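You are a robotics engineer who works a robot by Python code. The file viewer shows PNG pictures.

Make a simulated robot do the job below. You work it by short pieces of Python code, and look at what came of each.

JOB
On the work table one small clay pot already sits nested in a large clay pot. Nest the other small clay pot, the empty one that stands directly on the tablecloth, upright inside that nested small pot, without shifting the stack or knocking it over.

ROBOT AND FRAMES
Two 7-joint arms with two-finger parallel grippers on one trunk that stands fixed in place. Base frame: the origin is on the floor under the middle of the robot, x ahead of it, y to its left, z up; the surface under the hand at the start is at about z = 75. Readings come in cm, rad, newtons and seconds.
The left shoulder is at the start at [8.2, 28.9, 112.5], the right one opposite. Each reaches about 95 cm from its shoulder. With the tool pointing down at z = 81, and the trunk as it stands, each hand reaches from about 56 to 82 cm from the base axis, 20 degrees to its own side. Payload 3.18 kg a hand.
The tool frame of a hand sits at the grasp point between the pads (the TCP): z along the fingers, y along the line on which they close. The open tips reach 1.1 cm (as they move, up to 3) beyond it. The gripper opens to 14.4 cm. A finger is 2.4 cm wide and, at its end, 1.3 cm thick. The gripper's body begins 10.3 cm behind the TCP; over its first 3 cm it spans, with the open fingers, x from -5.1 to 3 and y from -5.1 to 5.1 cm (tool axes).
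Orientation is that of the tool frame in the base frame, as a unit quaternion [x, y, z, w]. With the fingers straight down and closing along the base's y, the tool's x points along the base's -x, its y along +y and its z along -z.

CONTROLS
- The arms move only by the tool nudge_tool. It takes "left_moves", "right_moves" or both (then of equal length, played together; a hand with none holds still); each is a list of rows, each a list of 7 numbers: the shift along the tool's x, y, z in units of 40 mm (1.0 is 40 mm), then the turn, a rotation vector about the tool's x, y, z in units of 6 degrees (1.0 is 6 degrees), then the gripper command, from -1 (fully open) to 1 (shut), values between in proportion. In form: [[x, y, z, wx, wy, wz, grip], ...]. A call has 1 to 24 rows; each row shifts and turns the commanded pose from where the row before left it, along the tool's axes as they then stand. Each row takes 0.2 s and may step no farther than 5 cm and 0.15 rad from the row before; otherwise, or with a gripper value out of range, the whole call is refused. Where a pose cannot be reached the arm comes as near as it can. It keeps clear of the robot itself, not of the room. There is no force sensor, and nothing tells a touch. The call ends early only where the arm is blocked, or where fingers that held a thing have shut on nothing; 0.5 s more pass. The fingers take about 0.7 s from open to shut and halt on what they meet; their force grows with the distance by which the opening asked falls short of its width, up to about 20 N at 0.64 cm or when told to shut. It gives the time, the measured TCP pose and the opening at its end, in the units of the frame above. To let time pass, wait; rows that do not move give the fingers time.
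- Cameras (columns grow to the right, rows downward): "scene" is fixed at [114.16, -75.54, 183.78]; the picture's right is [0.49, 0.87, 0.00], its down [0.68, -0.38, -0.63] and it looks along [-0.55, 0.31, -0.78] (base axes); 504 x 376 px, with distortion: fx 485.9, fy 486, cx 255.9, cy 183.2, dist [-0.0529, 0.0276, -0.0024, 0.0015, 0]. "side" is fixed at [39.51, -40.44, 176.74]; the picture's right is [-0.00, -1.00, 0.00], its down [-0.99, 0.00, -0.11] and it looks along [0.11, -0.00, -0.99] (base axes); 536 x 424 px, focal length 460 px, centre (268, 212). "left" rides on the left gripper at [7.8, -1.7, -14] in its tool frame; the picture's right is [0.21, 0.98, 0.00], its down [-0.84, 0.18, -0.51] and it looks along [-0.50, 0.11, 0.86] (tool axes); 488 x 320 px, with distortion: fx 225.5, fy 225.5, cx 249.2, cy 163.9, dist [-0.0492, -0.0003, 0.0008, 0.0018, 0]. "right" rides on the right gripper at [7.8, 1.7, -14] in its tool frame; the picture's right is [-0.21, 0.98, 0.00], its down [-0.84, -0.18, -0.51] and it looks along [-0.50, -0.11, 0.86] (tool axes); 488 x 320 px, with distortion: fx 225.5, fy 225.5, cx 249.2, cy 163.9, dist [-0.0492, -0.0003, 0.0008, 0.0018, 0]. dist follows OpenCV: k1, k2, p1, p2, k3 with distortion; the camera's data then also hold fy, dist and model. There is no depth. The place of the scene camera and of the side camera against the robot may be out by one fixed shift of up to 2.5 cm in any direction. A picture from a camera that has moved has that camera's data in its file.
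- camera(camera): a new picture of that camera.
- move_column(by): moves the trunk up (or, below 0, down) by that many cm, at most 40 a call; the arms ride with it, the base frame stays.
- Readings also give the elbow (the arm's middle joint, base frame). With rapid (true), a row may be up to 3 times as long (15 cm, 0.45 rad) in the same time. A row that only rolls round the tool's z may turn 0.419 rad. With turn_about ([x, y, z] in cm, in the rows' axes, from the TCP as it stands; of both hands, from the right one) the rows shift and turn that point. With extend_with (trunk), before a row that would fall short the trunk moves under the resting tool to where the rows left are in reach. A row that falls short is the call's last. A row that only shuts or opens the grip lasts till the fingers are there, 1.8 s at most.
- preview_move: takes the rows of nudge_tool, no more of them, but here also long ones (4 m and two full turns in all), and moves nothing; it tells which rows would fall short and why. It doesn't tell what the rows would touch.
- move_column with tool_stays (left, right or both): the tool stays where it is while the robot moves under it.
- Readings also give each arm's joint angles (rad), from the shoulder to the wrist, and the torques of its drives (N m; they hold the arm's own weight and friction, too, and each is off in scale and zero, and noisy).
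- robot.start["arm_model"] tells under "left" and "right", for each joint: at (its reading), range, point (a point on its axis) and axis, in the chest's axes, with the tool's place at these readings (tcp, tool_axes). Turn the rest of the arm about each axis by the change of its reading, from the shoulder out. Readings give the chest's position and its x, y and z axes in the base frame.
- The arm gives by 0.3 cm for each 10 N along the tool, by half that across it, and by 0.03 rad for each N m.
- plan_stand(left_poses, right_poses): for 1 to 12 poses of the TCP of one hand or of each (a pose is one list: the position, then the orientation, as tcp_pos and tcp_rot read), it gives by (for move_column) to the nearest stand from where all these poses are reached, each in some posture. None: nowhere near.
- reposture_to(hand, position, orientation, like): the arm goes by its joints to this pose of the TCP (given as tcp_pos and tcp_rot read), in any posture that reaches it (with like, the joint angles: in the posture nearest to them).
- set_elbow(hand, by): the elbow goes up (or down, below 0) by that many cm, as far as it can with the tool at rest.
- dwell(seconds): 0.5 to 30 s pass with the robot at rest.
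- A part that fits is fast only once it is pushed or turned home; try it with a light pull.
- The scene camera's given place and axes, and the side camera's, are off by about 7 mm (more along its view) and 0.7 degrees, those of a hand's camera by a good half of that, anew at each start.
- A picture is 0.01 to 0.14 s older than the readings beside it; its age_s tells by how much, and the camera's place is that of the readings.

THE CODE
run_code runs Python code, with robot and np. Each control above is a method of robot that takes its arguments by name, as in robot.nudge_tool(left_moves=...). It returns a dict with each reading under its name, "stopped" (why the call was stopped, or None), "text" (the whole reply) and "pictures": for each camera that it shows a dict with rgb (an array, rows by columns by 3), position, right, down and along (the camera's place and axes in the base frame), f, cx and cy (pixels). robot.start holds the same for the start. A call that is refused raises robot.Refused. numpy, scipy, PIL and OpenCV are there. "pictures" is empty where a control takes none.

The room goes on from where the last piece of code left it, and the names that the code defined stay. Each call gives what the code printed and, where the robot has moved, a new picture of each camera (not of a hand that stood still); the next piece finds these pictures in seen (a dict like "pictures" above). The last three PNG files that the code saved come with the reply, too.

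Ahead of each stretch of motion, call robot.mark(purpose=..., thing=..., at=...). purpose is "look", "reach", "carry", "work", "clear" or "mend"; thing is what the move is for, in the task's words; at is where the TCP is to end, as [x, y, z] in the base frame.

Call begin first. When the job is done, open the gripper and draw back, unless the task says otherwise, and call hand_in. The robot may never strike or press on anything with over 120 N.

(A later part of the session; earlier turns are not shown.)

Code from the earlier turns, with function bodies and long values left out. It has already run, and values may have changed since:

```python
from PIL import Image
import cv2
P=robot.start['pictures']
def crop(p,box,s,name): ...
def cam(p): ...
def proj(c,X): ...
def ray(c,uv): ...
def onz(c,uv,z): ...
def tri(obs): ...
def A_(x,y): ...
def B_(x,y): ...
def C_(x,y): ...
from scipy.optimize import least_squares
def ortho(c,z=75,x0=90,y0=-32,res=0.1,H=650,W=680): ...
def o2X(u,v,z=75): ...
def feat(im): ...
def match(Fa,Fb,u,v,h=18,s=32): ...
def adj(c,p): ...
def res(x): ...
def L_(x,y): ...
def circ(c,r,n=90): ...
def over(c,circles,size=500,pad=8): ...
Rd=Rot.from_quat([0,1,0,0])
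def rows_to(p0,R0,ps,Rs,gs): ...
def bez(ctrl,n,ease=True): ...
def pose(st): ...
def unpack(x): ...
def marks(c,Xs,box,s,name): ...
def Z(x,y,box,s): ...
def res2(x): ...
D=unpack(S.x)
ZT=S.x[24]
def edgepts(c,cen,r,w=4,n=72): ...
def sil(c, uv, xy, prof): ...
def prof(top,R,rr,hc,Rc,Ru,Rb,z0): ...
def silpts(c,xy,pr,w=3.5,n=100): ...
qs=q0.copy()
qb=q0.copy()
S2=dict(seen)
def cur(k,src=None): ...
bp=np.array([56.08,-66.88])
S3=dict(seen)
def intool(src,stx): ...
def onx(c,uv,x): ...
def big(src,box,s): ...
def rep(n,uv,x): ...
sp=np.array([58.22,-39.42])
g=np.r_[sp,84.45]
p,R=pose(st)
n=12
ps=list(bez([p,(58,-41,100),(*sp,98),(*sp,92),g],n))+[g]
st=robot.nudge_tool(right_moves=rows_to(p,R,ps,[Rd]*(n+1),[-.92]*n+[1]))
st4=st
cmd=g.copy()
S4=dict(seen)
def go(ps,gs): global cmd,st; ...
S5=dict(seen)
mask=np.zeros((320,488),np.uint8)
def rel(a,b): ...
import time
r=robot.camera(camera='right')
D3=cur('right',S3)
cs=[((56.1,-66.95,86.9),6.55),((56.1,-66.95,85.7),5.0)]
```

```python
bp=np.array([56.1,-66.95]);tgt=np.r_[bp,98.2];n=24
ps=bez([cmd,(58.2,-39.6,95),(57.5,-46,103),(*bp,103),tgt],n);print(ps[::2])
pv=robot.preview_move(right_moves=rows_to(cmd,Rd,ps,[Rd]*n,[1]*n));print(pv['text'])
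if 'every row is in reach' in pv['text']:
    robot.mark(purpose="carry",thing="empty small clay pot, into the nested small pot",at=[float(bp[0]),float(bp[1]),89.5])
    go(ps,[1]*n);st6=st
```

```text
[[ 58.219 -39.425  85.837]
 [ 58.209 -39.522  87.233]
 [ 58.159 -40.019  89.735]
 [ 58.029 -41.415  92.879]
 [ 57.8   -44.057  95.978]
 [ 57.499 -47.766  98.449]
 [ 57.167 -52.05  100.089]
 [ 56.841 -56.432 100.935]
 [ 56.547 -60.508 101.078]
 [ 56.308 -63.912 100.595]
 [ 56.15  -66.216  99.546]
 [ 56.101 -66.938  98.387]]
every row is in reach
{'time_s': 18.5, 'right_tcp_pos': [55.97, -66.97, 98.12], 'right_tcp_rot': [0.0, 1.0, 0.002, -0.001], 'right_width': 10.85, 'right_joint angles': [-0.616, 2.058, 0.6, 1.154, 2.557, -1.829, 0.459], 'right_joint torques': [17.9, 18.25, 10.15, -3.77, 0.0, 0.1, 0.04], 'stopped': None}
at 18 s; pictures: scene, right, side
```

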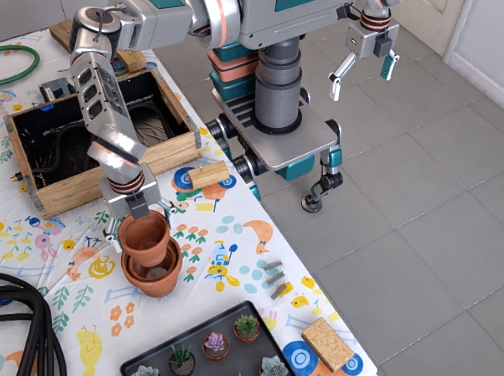

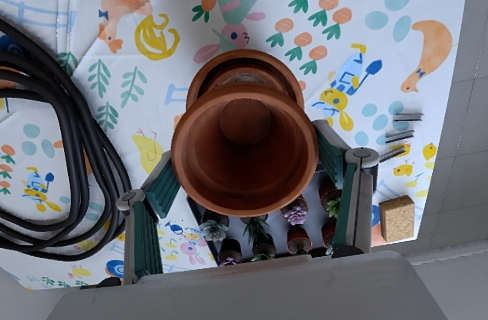

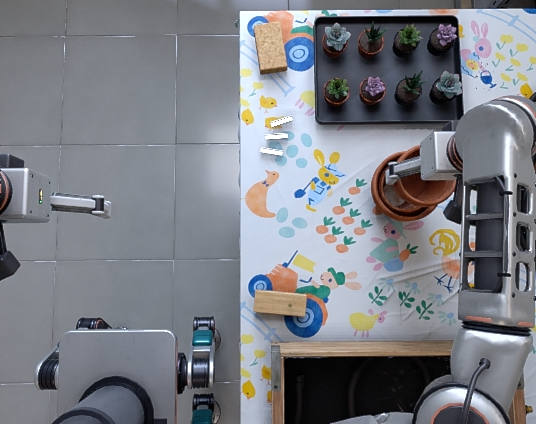

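```python
S6=dict(seen);print(rel(S4['right']['rgb'],S6['right']['rgb']))
# held pot in the tool frame, from the grip picture
c4=cur('right',S4);q0=qs.copy();q0[:2]=pose(st4)[0][:2]
for it in range(2):
    E=silpts(c4,q0[:2],prof(*q0[2:],ZT),w=4,n=160)
    Q=least_squares(lambda q:np.r_[sil(c4,E,q[:2],prof(*q[2:],ZT))/.03,(q[3:]-qs[3:])/.02],q0,loss='soft_l1');q0=Q.x
off=q0[:3]-pose(st4)[0];print('rim centre - TCP',off)
p,R=pose(st);h=p+off
Xs=np.vstack([circ((*bp,86.9),6.55,60),circ((*bp,86.5),7.0,60),circ((*bp,85.7),5.0,50),circ(h,5.05,40)])
marks(cur('right'),Xs,(160,35,330,225),6,'a.png')
marks(cur('scene'),np.vstack([Xs,circ(h-[0,0,9.7],3.48,30)]),(95,195,205,305),9,'b.png')
c6=cur('right');E=silpts(c6,qb[:2],prof(*qb[2:],ZT),w=4,n=160);E=E[E[:,1]<100]
Q=least_squares(lambda q:sil(c6,E,q[:2],prof(q[2],7.0,.35,*qb[5:],ZT))/.03,qb[:3],loss='soft_l1');print(Q.x,len(E),np.std(Q.fun)*.03)
```

```text
('cc 0.972', 'scale', array([0.998, 0.998], dtype=float32), 'shift px', array([ 0.284, -0.362]), 'up cm -0.028')
rim centre - TCP [-0.009  0.028  0.262]
[ 56.2   -67.032  86.586] 73 0.011968482757003131
at 18 s; pictures: a.png, b.png
```

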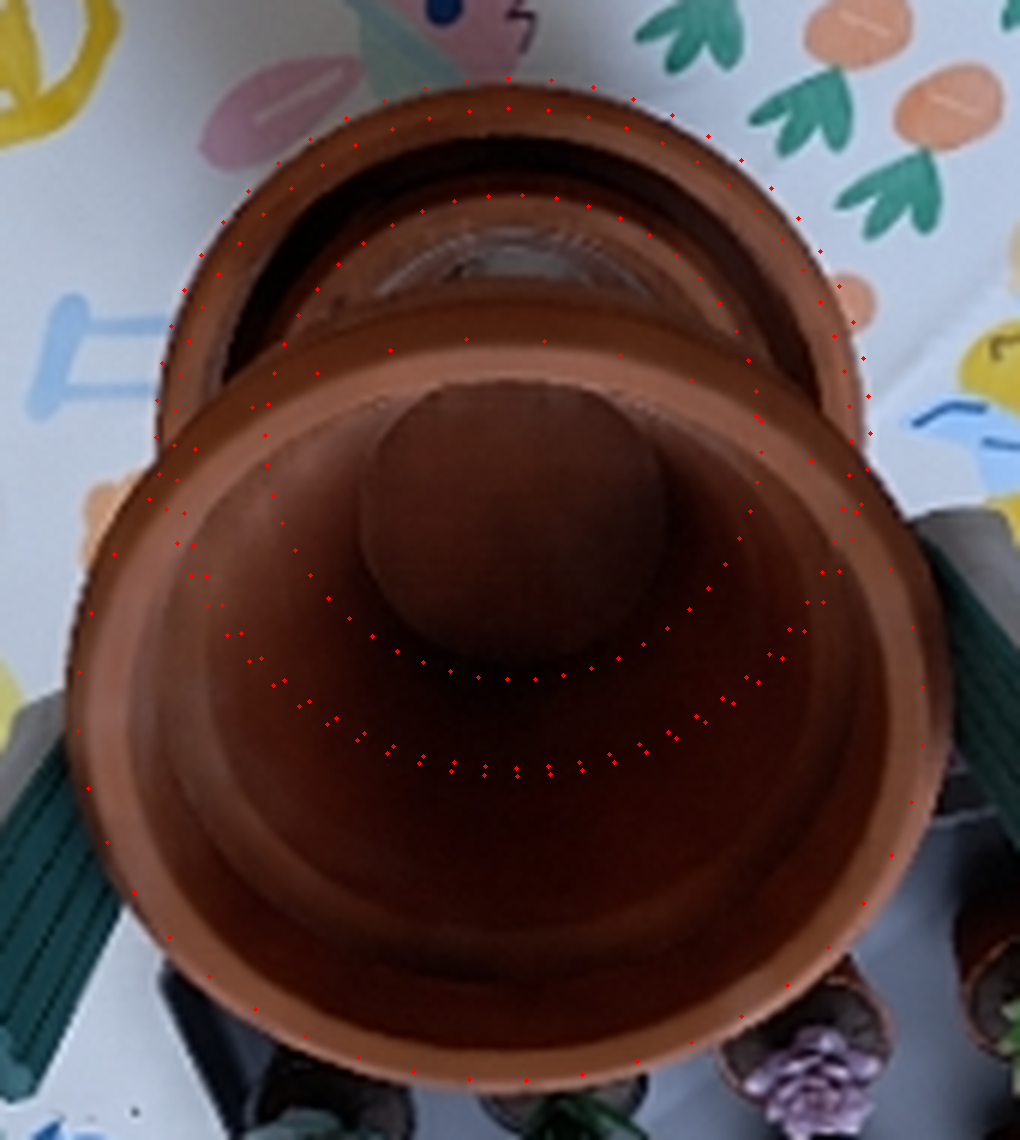

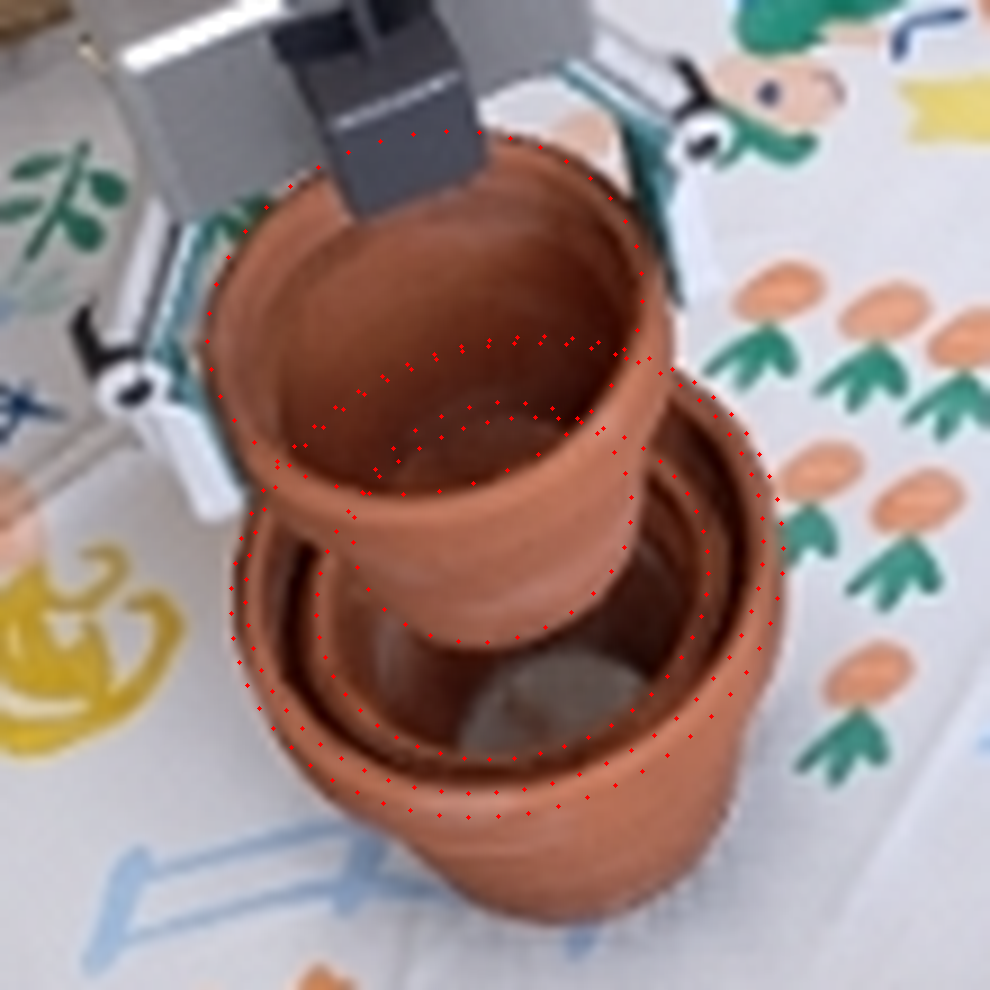

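```python
bp=np.array([56.16,-67.0]);tgt=np.r_[bp,89.5];n=11
robot.mark(purpose="carry",thing="empty small clay pot, into the nested small pot",at=[float(v) for v in tgt])
fr=np.array([.04,.14,.29,.46,.62,.75,.85,.92,.96,.985,1])
ps=[np.r_[cmd[:2]+(bp-cmd[:2])*min(1,f*3),cmd[2]+(tgt[2]-cmd[2])*f] for f in fr]
go(ps,[1]*n);st7=st
r=robot.camera(camera='right');print(rel(S6['right']['rgb'],r['pictures']['right']['rgb']))
```

```text
{'time_s': 20.8, 'right_tcp_pos': [56.07, -67.05, 89.93], 'right_tcp_rot': [0.0, 1.0, -0.001, 0.0], 'right_width': 10.85, 'right_joint angles': [-0.752, 2.025, 0.592, 1.201, 2.447, -1.611, 0.38], 'right_joint torques': [13.81, 14.91, 9.02, -2.22, 0.82, 0.98, -0.05], 'stopped': None}
('cc 0.995', 'scale', array([0.999, 0.991], dtype=float32), 'shift px', array([ 0.01 , -0.511]), 'up cm -0.017')
at 21 s; pictures: scene, right, side
```

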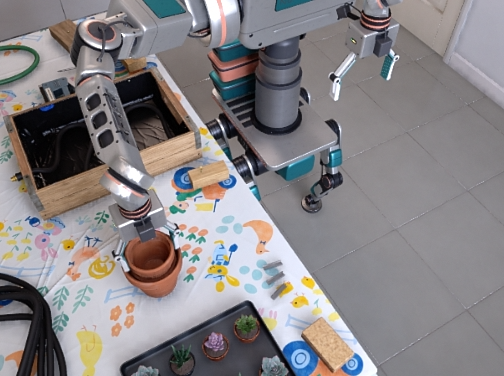

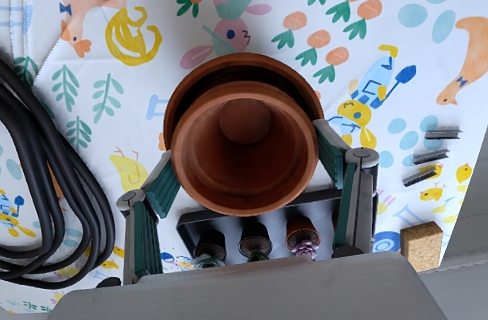

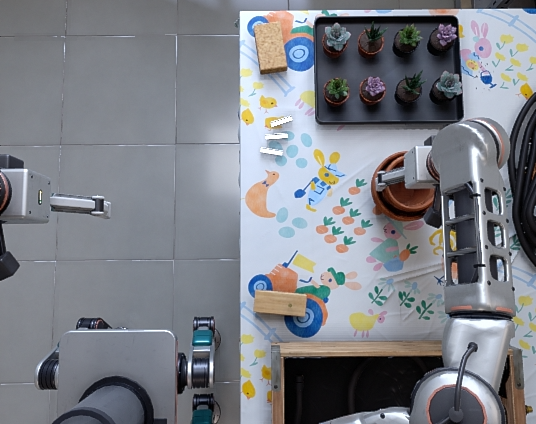

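```python
S7=dict(seen);p,R=pose(st);h=p+off
Xs=np.vstack([circ((56.1,-66.95,86.5),7.0,40),circ(h,5.05,30)])
marks(cur('right'),Xs,(140,35,350,235),5,'a.png')
marks(cur('scene'),Xs,(95,205,205,305),9,'b.png')
```

```text
at 21 s; pictures: a.png, b.png
```

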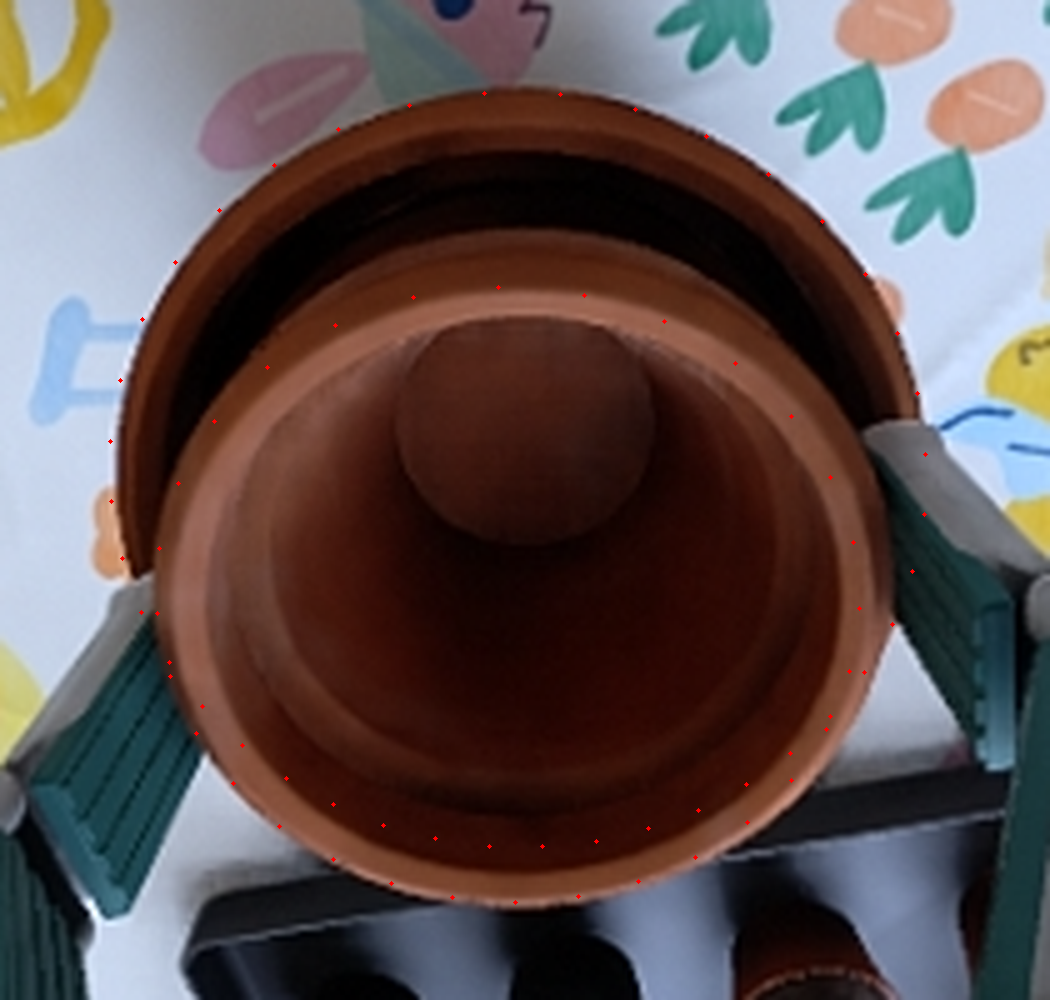

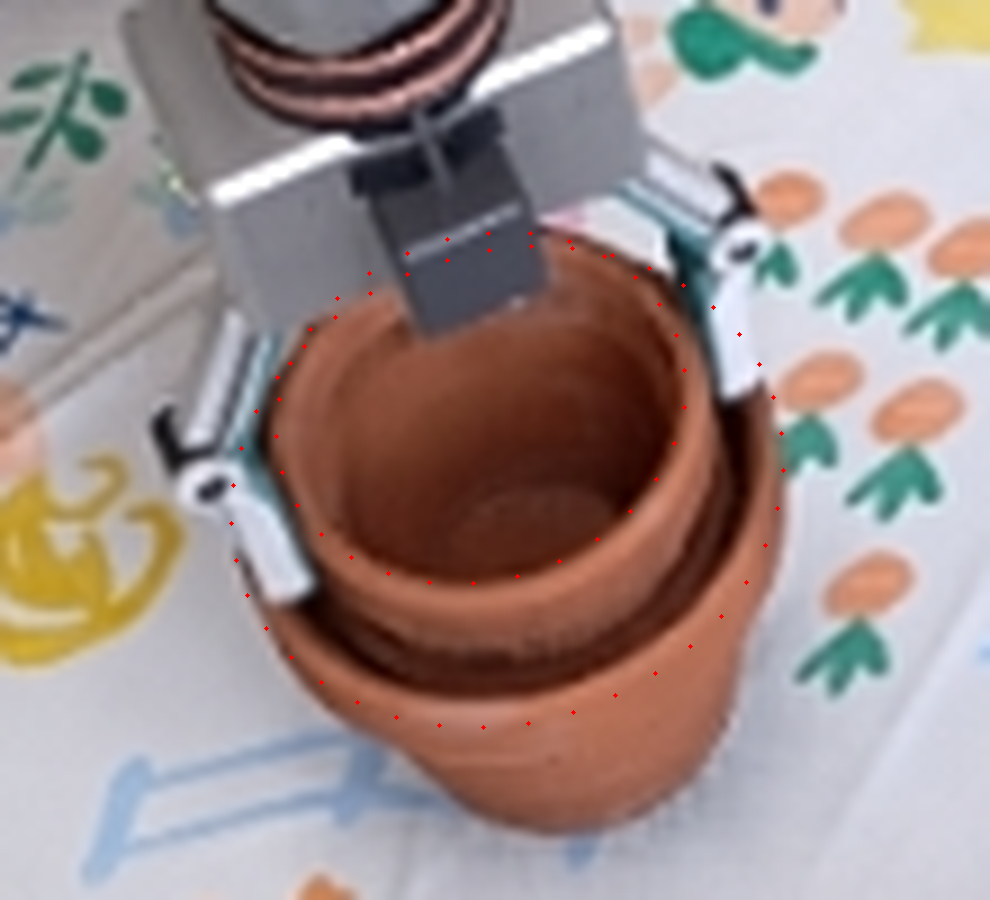

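```python
end=np.array([53.0,-65.0,104.0])
robot.mark(purpose="clear",thing="small clay pot now nested in the stack",at=[float(v) for v in end])
a=cmd+[0,0,.3]
ps=[a,a]+list(bez([a,(*bp,99),end],8))
go(ps,[1]+[-1]*9)
S8=dict()
```

```text
{'time_s': 23.8, 'right_tcp_pos': [52.96, -64.97, 103.89], 'right_tcp_rot': [0.0, 1.0, -0.001, 0.0], 'right_width': 14.39, 'right_joint angles': [-0.396, 2.026, 0.538, 1.286, 2.609, -1.984, 0.618], 'right_joint torques': [14.46, 18.82, 8.34, -2.81, 0.17, -0.06, 0.08], 'stopped': None}
at 24 s; pictures: scene, right, side
```

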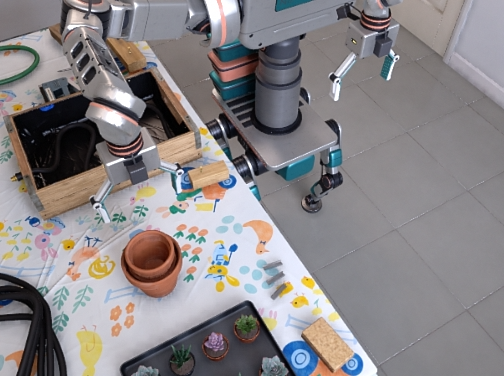

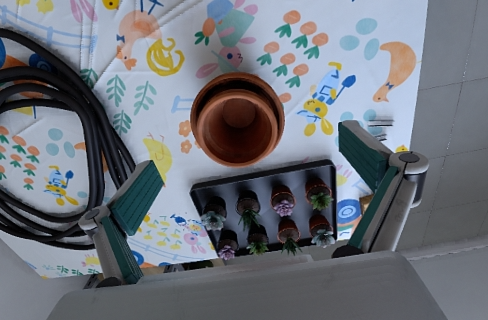

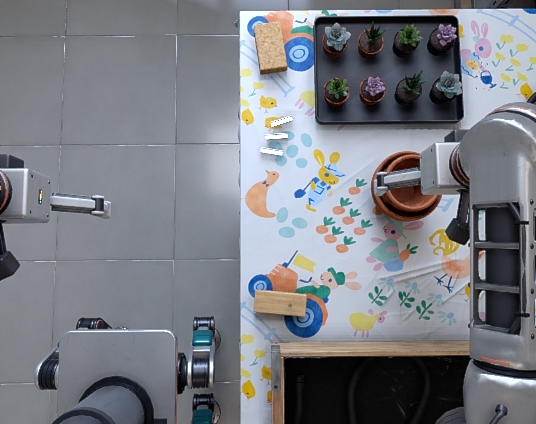

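```python
cs=[((56.1,-66.95,86.5),7.0,50),((56.1,-67.0,90.2),5.05,50),((56.1,-67.0,81.5),2.75,30)]
Image.fromarray(np.hstack([over(cur('right'),cs,600,14),over(cur('scene'),cs,600,18)])).save('a.png')
def df(k):
    a=P[k]['rgb'].astype(float);b=seen[k]['rgb'].astype(float);b*=np.median(a.reshape(-1,3),0)/np.median(b.reshape(-1,3),0)
    return np.clip(np.abs(a-b)*3,0,255).astype(np.uint8)
Image.fromarray(np.hstack([df('scene'),df('side')[:376]])).resize((1560,564)).save('b.png')
```

```text
at 24 s; pictures: a.png, b.png
```

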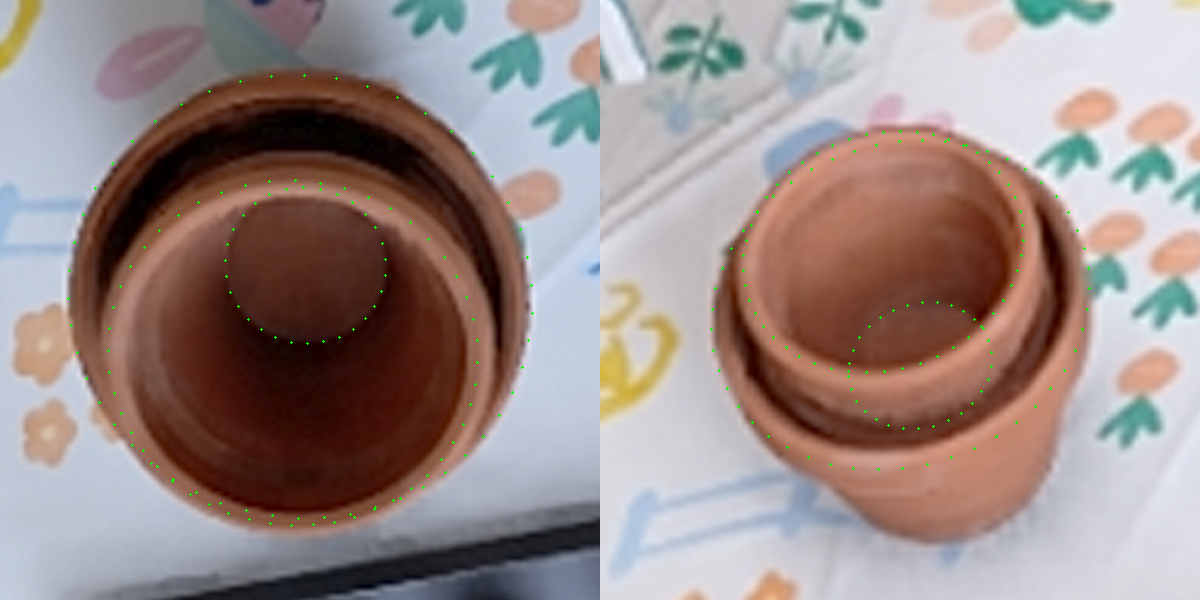

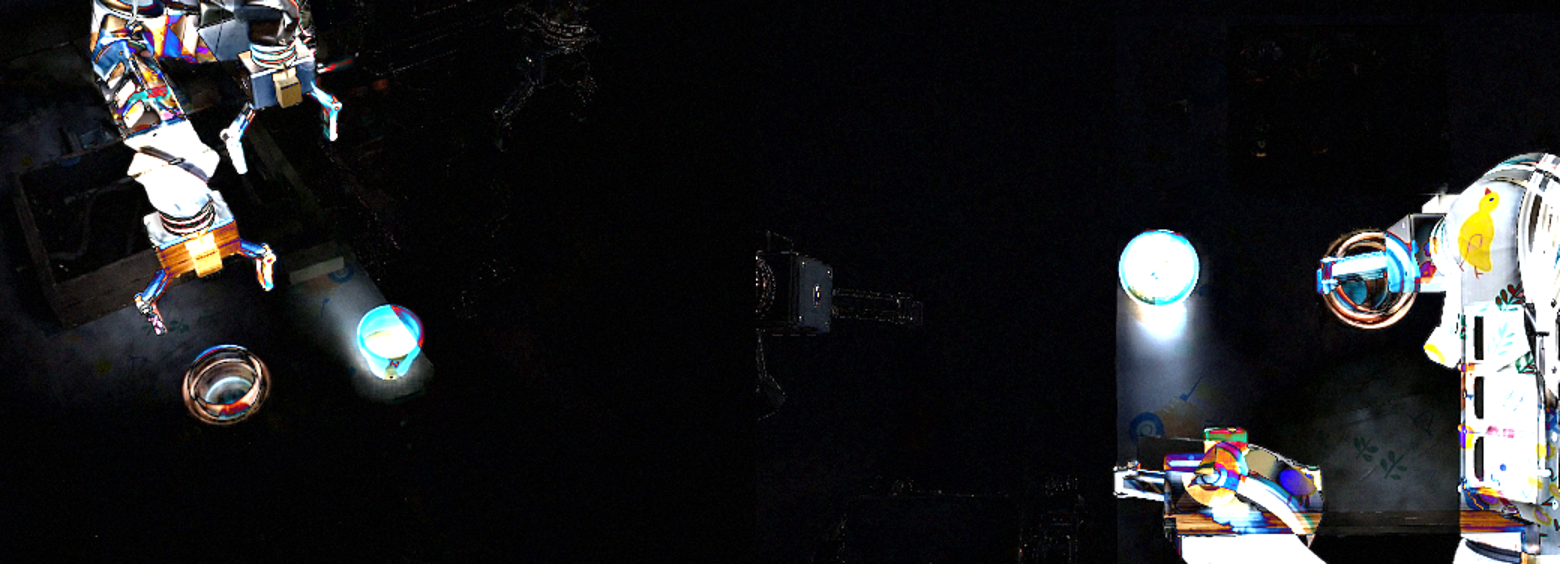

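Request:
hand_in()

```text
Handed in.
```

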